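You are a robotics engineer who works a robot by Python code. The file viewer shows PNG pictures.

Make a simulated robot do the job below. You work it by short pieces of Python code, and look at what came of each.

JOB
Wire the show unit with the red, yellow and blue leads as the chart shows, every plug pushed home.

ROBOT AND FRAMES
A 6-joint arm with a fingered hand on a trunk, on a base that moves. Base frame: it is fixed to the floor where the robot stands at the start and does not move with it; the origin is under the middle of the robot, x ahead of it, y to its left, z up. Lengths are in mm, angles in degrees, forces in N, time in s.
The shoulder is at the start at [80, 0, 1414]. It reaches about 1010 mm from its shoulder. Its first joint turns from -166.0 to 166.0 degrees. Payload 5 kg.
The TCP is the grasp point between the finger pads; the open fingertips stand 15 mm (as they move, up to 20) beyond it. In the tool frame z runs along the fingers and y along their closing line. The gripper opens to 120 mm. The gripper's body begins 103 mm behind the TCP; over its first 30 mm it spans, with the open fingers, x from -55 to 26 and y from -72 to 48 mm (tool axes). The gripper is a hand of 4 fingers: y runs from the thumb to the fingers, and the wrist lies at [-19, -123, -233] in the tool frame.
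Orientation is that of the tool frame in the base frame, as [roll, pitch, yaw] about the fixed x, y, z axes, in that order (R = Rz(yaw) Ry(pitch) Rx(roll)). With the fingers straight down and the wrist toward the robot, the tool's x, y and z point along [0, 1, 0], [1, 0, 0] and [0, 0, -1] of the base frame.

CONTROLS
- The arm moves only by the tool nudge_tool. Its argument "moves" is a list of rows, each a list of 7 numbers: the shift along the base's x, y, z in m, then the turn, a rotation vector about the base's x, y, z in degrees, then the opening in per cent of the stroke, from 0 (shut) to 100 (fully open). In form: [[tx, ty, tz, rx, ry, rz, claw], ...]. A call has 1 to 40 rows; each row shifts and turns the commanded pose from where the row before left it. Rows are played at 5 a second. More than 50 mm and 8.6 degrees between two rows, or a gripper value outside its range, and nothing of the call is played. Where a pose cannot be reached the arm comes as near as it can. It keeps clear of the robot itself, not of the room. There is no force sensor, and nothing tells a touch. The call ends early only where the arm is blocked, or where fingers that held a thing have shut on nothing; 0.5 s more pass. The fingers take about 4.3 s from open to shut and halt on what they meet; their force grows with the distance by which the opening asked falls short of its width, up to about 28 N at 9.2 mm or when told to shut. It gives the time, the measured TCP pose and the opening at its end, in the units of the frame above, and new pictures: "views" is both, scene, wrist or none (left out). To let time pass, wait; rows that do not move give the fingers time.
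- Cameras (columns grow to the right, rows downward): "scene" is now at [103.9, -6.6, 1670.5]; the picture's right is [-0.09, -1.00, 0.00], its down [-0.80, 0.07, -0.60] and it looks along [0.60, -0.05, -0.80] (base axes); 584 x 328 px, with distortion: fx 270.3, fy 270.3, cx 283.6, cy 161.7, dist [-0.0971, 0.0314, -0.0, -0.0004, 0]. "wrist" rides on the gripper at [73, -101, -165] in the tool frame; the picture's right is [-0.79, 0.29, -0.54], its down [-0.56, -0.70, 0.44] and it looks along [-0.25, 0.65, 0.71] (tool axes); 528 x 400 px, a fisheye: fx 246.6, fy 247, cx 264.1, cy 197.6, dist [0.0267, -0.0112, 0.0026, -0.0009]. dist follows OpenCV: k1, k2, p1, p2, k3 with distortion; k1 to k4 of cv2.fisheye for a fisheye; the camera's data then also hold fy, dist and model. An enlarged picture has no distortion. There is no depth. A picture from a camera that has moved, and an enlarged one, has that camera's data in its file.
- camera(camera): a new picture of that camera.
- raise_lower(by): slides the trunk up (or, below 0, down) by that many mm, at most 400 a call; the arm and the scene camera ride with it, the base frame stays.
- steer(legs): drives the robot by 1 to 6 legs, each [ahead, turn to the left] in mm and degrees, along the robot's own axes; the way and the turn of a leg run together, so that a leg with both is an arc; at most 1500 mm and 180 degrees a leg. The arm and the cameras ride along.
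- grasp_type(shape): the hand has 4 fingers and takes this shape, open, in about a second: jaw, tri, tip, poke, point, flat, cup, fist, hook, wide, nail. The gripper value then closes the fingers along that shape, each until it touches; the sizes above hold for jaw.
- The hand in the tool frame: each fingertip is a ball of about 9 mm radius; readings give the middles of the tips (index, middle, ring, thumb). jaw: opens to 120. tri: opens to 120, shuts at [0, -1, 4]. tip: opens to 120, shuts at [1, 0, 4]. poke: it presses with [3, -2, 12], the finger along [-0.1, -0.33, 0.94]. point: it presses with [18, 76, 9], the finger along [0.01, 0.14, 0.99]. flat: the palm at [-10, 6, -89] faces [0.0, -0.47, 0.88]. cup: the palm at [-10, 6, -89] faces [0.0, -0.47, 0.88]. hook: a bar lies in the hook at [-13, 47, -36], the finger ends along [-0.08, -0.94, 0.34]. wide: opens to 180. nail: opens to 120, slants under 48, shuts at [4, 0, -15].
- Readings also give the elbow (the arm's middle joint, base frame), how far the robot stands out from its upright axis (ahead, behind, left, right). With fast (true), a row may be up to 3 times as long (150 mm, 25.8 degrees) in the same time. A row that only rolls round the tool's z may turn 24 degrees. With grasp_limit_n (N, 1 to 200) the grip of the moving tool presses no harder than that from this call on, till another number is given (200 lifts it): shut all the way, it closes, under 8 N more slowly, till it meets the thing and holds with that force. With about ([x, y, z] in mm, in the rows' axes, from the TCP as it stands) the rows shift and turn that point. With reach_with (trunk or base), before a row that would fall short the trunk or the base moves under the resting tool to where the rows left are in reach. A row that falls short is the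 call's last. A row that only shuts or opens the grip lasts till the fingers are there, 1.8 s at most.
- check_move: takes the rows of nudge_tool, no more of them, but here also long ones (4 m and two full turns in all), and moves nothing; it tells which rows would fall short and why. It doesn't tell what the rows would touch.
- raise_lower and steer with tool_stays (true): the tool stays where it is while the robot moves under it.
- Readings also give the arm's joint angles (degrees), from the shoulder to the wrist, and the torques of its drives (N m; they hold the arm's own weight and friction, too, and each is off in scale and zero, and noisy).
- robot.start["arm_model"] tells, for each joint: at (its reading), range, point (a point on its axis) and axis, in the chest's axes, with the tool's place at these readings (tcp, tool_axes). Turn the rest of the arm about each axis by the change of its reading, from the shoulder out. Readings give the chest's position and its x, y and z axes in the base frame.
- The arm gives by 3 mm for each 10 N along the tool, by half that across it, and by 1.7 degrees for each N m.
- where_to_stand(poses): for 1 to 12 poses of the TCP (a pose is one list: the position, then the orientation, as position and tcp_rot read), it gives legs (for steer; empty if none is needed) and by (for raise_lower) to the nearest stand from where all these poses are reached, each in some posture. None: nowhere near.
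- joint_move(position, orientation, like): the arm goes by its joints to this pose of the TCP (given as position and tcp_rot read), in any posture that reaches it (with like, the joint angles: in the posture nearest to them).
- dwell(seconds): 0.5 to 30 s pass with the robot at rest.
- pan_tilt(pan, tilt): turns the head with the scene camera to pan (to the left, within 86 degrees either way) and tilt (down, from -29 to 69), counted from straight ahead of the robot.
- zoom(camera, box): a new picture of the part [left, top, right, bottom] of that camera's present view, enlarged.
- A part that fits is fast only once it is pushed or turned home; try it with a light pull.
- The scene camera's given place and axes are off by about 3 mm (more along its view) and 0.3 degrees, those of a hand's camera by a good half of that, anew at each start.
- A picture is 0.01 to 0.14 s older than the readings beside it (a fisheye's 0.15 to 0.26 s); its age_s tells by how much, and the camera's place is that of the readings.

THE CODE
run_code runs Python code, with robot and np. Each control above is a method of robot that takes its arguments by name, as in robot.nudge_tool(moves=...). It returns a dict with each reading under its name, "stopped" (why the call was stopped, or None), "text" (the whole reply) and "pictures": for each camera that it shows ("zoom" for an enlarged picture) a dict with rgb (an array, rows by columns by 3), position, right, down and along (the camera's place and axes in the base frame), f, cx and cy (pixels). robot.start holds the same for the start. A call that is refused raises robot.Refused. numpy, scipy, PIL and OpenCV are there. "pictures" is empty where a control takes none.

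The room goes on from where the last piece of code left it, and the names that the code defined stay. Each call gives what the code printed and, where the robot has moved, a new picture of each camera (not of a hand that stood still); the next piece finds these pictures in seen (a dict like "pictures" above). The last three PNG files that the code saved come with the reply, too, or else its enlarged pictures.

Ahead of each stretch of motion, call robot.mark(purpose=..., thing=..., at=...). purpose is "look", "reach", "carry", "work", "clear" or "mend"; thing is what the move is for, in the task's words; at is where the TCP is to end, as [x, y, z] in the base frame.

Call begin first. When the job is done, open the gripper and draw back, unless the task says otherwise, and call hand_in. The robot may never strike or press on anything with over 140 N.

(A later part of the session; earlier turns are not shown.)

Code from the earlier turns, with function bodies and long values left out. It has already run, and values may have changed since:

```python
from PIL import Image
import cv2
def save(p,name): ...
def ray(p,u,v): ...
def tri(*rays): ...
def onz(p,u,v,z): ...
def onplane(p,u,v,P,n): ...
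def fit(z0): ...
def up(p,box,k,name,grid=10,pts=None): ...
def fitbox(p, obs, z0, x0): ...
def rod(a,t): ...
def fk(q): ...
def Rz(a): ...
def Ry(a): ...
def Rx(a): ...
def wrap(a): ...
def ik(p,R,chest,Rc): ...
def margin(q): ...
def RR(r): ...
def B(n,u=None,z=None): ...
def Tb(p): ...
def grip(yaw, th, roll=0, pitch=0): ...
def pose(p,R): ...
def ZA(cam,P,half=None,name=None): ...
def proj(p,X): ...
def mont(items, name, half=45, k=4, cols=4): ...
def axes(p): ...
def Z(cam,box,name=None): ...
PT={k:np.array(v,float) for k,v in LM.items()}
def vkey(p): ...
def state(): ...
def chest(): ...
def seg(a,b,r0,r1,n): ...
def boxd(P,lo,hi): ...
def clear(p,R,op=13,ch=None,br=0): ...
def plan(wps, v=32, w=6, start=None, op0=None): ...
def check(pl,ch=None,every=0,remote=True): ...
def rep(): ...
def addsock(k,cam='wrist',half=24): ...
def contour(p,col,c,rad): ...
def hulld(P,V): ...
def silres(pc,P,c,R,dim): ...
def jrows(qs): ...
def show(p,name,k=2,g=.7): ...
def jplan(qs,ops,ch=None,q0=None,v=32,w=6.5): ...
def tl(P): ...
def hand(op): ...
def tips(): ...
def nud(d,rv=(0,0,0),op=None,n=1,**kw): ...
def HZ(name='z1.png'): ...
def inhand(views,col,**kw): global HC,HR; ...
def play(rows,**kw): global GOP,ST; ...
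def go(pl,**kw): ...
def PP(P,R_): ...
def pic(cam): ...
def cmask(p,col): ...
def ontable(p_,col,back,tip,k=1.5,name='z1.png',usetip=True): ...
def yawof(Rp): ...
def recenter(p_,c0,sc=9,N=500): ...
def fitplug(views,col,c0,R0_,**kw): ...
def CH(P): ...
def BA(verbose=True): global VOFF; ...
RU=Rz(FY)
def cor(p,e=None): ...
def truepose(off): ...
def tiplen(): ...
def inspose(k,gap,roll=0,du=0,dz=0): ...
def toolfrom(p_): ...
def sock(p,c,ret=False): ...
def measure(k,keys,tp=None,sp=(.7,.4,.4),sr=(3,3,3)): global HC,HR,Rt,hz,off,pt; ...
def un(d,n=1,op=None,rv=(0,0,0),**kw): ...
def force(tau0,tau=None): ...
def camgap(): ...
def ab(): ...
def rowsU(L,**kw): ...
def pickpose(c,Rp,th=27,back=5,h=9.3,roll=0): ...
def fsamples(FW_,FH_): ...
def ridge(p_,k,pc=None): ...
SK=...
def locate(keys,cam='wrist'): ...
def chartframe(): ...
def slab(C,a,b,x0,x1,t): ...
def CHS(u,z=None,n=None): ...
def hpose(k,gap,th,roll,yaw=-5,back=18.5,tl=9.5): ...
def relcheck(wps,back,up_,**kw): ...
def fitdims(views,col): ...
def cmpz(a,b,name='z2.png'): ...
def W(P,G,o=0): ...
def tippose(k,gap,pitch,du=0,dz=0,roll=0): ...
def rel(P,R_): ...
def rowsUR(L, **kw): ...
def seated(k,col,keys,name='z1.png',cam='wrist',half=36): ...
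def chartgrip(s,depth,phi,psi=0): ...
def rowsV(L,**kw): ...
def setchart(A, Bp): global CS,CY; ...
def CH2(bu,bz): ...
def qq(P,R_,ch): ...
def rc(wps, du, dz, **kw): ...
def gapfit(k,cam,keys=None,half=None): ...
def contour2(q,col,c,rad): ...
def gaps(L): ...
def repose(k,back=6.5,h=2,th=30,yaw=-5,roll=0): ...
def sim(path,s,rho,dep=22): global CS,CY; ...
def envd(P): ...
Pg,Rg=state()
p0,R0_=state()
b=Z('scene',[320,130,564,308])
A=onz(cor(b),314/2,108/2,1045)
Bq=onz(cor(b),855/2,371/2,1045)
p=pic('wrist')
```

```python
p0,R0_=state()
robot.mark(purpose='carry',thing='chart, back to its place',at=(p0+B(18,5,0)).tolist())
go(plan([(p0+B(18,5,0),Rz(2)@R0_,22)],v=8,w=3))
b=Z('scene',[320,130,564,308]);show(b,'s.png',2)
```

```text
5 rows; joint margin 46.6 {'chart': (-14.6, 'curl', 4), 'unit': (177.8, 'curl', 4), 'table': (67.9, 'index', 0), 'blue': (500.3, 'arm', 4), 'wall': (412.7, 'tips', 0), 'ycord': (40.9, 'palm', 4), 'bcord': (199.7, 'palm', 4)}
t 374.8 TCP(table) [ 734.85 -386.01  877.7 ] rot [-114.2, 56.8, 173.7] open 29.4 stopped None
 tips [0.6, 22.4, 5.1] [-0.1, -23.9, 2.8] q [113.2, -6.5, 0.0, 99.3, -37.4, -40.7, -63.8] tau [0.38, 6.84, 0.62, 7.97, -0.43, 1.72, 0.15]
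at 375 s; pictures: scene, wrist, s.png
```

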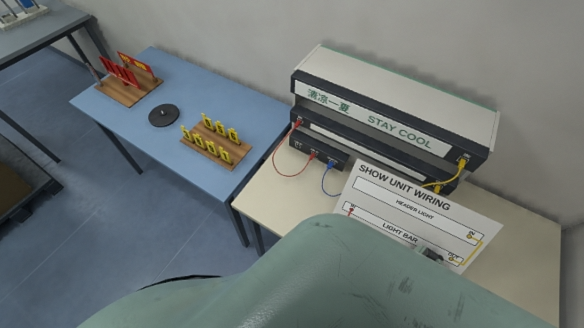

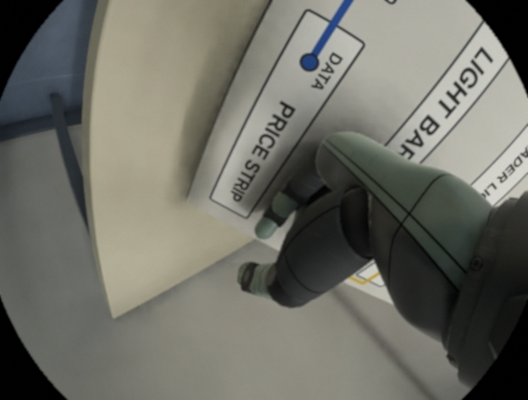

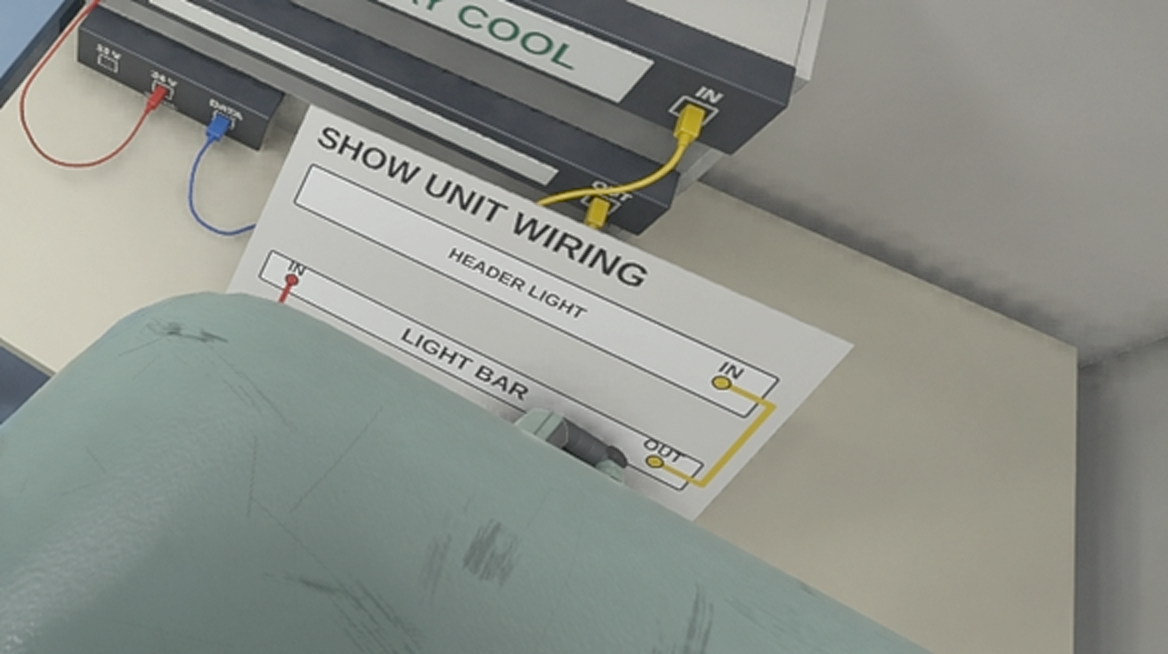

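```python
A=onz(cor(b),313/2,104/2,1045);Bq=onz(cor(b),854/2,345/2,1045);setchart(A,Bq)
print('corner shifts',(Tb(A)-Tb(PT['cTL'])).round(),(Tb(Bq)-Tb(PT['cTR'])).round())
p0,R0_=state();Re=Rz(-18)@Rg
wy=[(p0+B(-38,18,14),R0_,26),(B(660,-70,925),Re,100)]
robot.mark(purpose='clear',thing='show unit and chart',at=wy[-1][0].tolist())
go(plan(wy,v=26,w=5))
p=pic('wrist');show(p,'w.png',2)
a=ZA('wrist',SK['pD']-RU[:,0]*10,24);show(a,'z2.png',1.5)
b=Z('scene',[260,100,540,300]);show(b,'s.png',2)
```

```text
CY -2.9 shift(table) [ -5.5 -17.1   0. ] foot corners [[728.0, -13.0], [733.0, -434.0], [921.0, -432.0], [916.0, -11.0]]
corner shifts [  5. -20.   0.] [-16. -18.   0.]
21 rows; joint margin 9.2 {'chart': (1.9, 'index', 0), 'unit': (186.7, 'curl', 0), 'table': (70.6, 'index', 0), 'blue': (225.8, 'wrist', 20), 'wall': (419.8, 'tips', 0), 'ycord': (42.8, 'palm', 0), 'bcord': (138.5, 'index', 20)}
t 379.5 TCP(table) [659.88 -68.88 927.  ] rot [-97.9, 59.5, 172.4] open 109.9 stopped None
 tips [0.2, 64.1, 3.6] [-0.1, -68.1, 1.8] q [52.2, -2.1, 0.0, 97.2, -69.6, -106.1, -21.9] tau [0.81, 7.14, 0.62, 6.14, -1.38, -0.01, 0.28]
at 384 s; pictures: scene, wrist, w.png, z2.png, s.png
```

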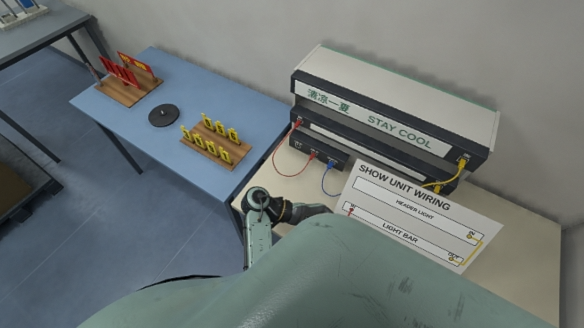

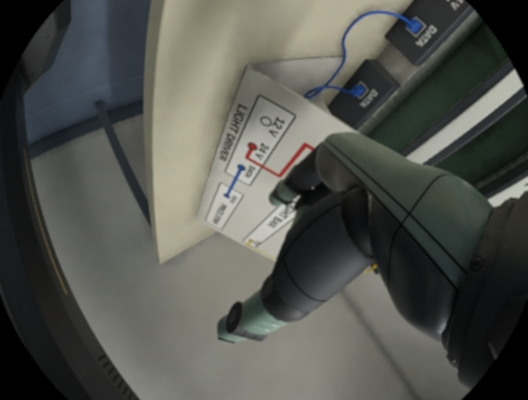

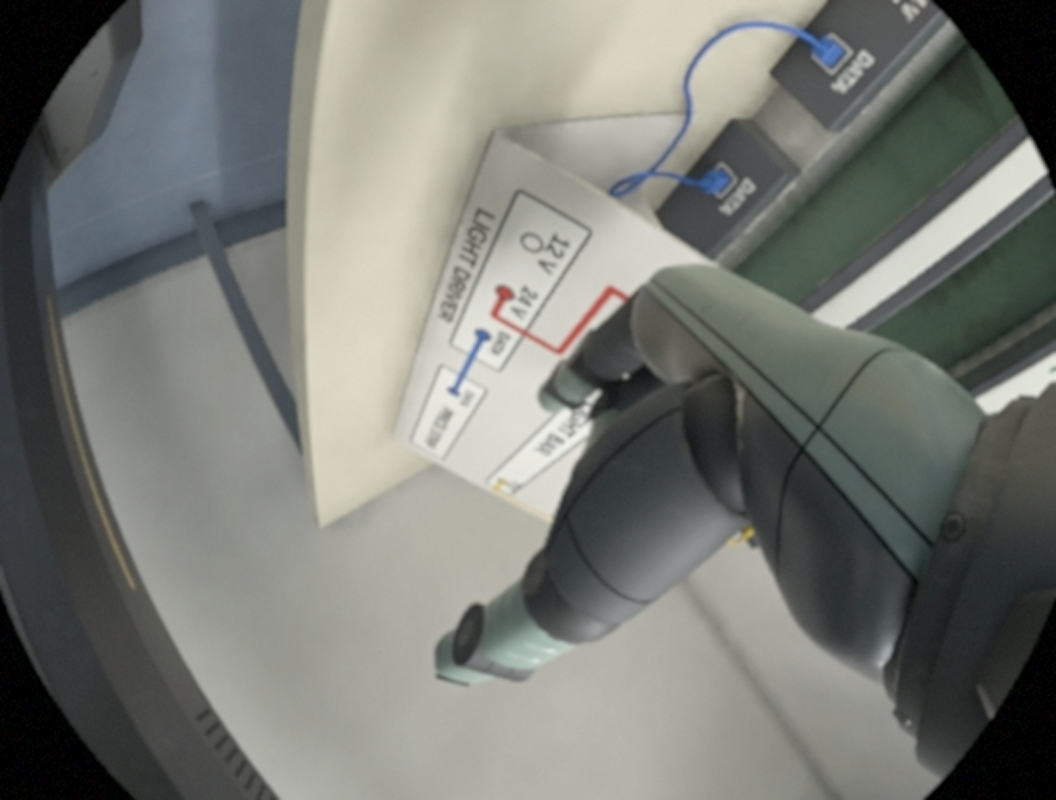

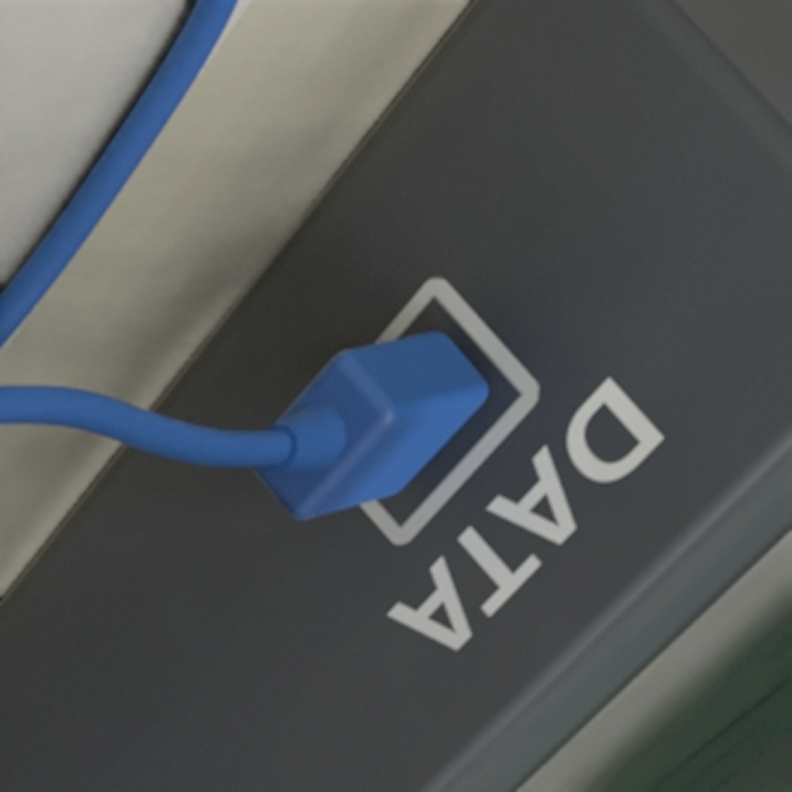

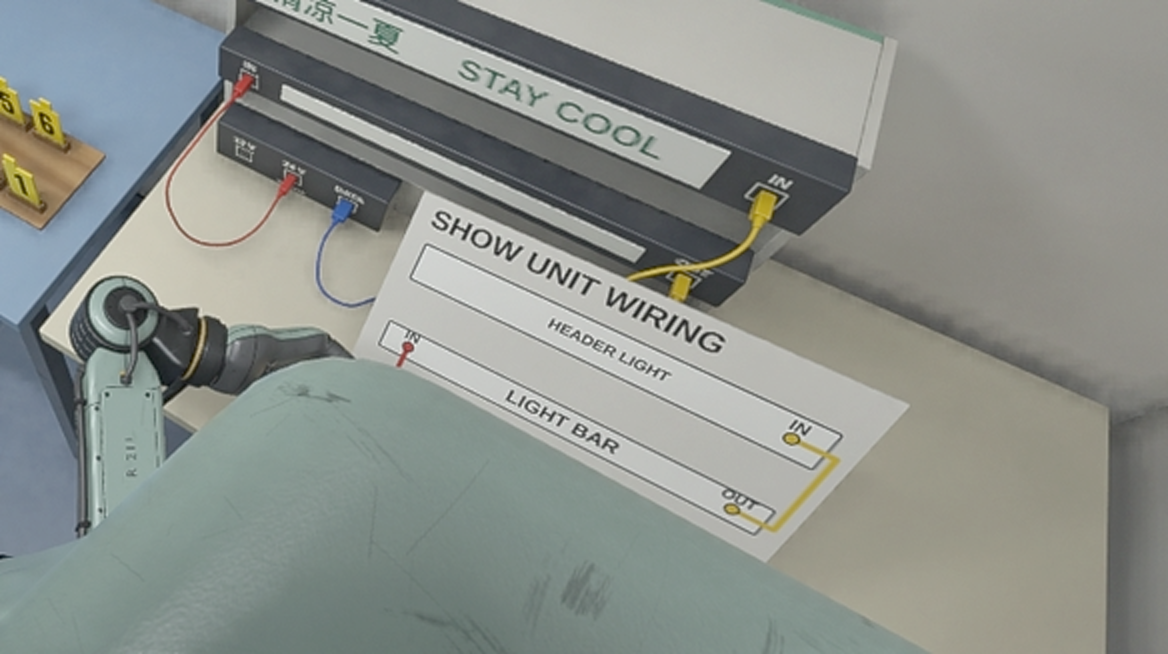

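```python
b0=Z('scene',[340,140,520,260])
ST=robot.dwell(seconds=3);rep()
b1=Z('scene',[340,140,520,260])
g0,g1=[cv2.GaussianBlur(x['rgb'].mean(2).astype(np.float32),(0,0),1) for x in(b0,b1)]
print('chart drift px',cv2.phaseCorrelate(g0[130:260,150:420],g1[130:260,150:420]))
Image.fromarray(cv2.resize(np.dstack([g1,g0,g0]).astype(np.uint8),None,fx=2,fy=2)).save('d.png')
gaps([('24','scene'),('IN','scene'),('OUT','scene'),('hIN','scene'),('dD','wrist'),('pD','wrist')])
```

```text
t 390.1 TCP(table) [660.2  -68.84 926.8 ] rot [-97.9, 59.6, 172.3] open 109.2 stopped None
 tips [-0.2, 63.3, 4.6] [-1.6, -68.5, 2.0] q [52.2, -2.1, 0.0, 97.2, -69.6, -106.1, -21.9] tau [0.74, 6.95, 0.56, 6.37, -1.46, 0.01, 0.18]
chart drift px ((-0.0061843588853776055, 0.4997546845659713), 1.0006053794656762)
24 scene gap -1.34 +- 0.27 uz [0.98 0.27] rpy [15.4  0.6 -0.8] grow -0.52
IN scene gap -0.51 +- 0.25 uz [-0.23 -0.09] rpy [ 1.6 -0.7 -0.2] grow -0.0
OUT scene gap -0.23 +- 0.26 uz [-0.25  0.06] rpy [-3.4  0.6  0.6] grow -0.09
hIN scene gap -0.07 +- 0.28 uz [-0.05  0.02] rpy [-0.2 -1.4 -0.1] grow -0.01
dD wrist gap -0.80 +- 0.82 uz [ 0.2  -0.01] rpy [ 0.1  0.7 -0.6] grow 0.04
pD wrist gap -0.90 +- 0.50 uz [0.01 0.07] rpy [ 0.9  0.1 -2.4] grow 0.11
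at 417 s; pictures: scene, wrist, d.png, z1.png
```

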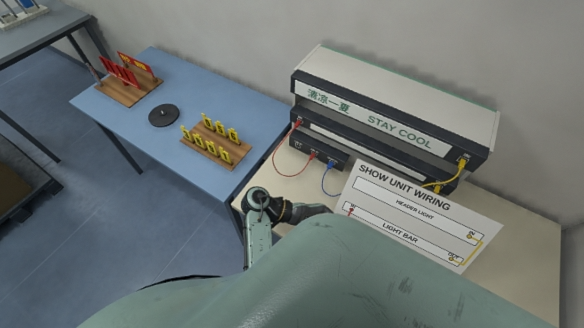

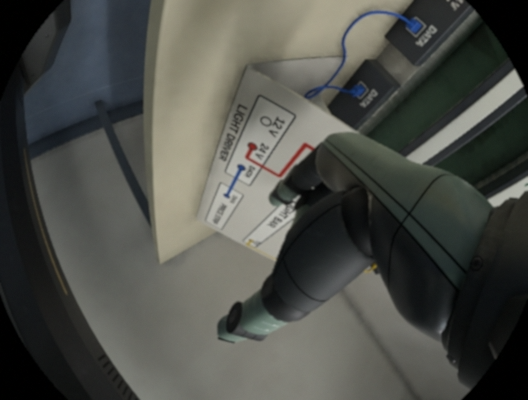

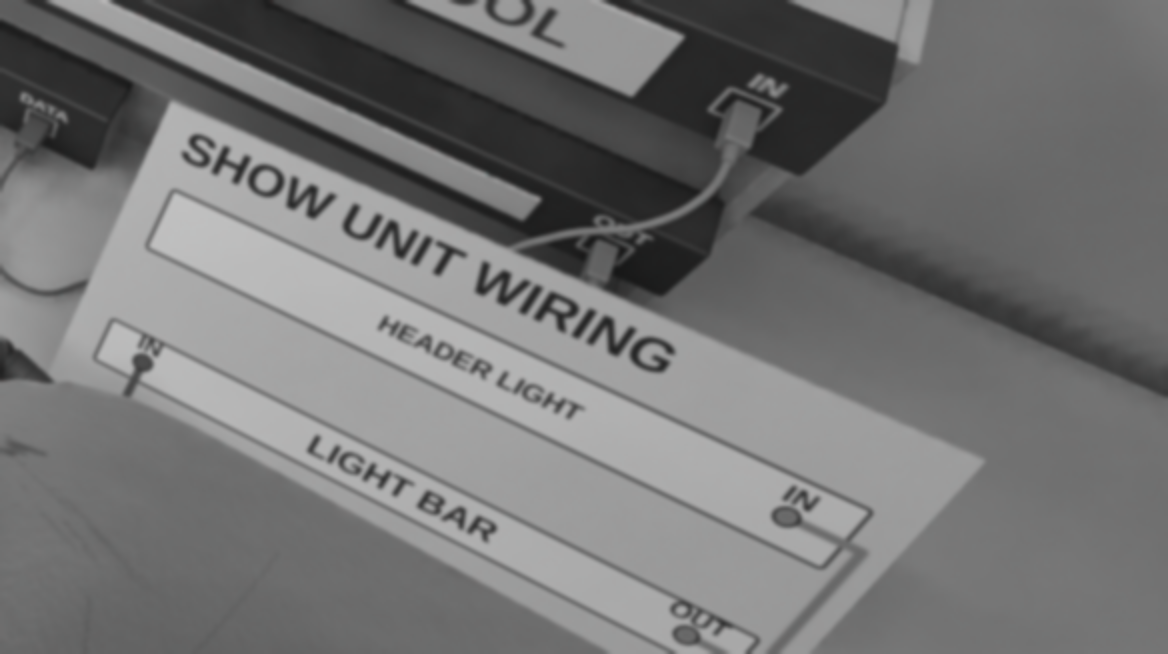

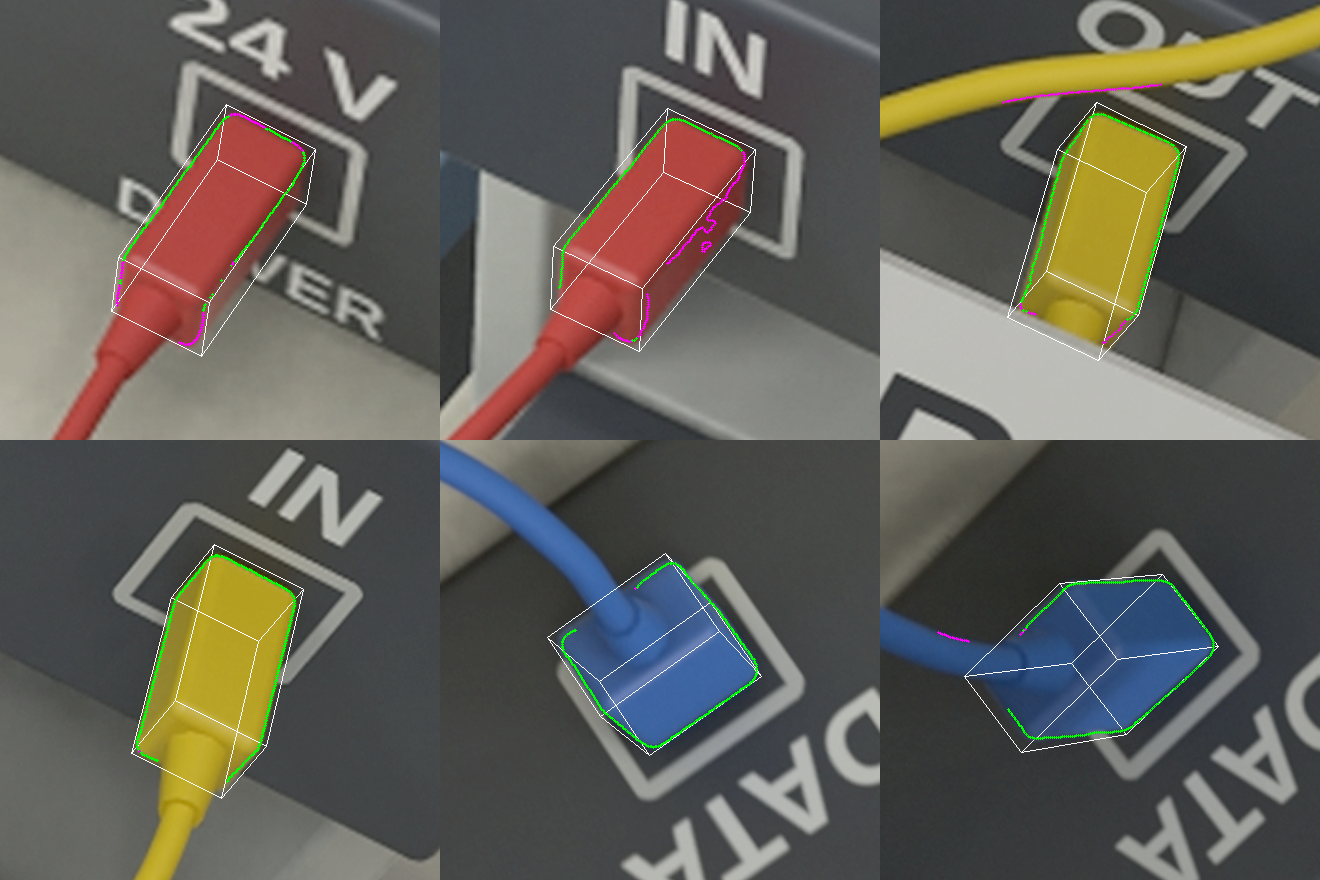

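```python
import time
T=[]
for cam,box in(('wrist',[130,0,528,398]),('scene',[230,60,560,300])):
    L=[]
    for i in range(4):
        L.append(cv2.GaussianBlur(Z(cam,box)['rgb'].mean(2).astype(np.float32),(0,0),1));time.sleep(.3)
    L=np.array(L);d=np.ptp(L,axis=0);print(cam,d.max(),np.unravel_index(d.argmax(),d.shape))
    im=np.dstack([np.clip(L[0]*.6+d*12,0,255),L[0]*.6,L[0]*.6]).astype(np.uint8);Image.fromarray(cv2.resize(im,None,fx=1.6,fy=1.6)).save(cam+'_d.png')
```

```text
wrist 11.725723 (np.int64(53), np.int64(384))
scene 5.2365036 (np.int64(126), np.int64(287))
at 430 s; pictures: wrist_d.png, scene_d.png
```

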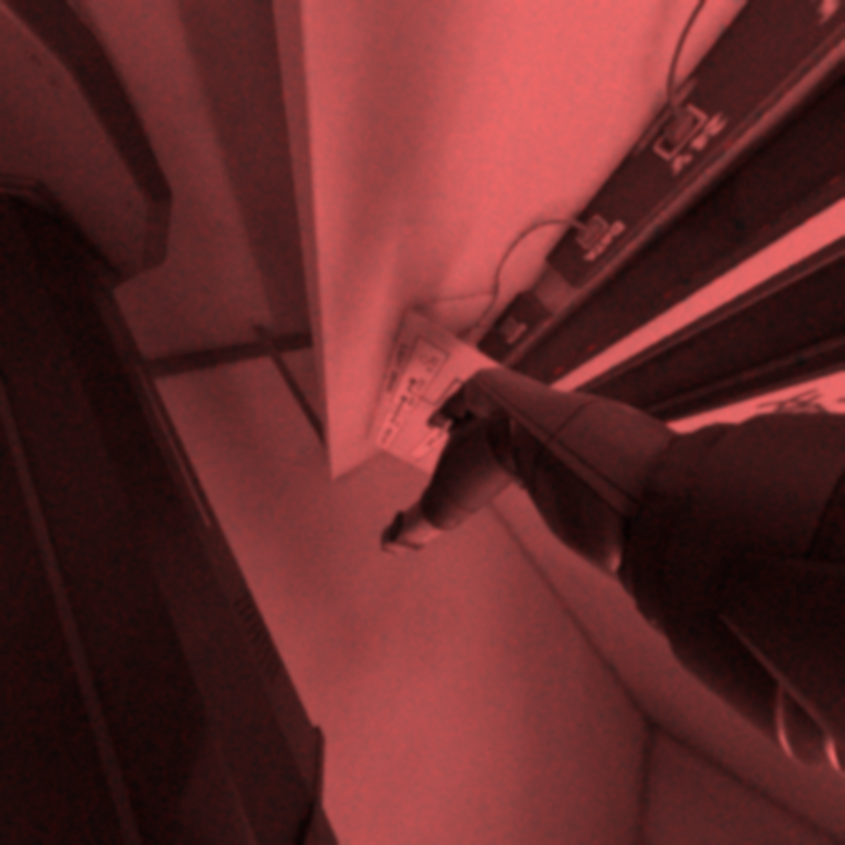

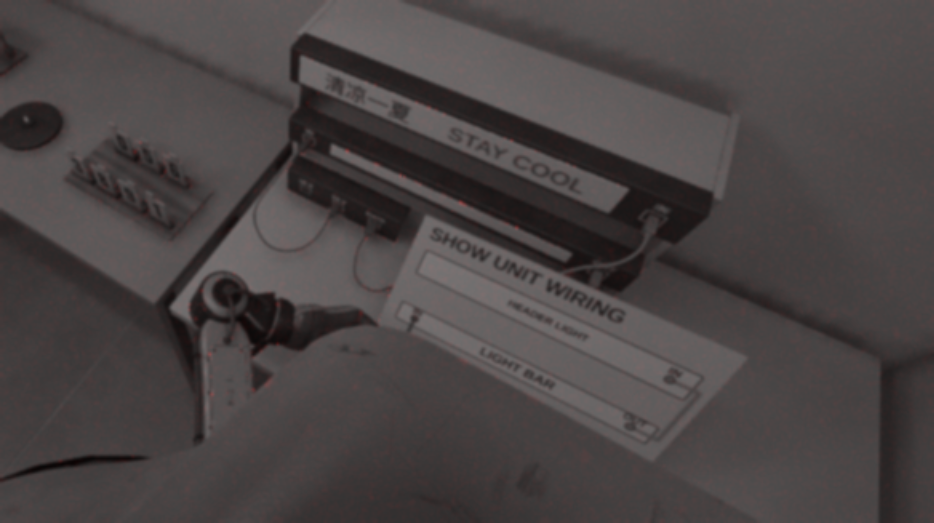

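Request:
hand_in()

```text
Handed in.
```

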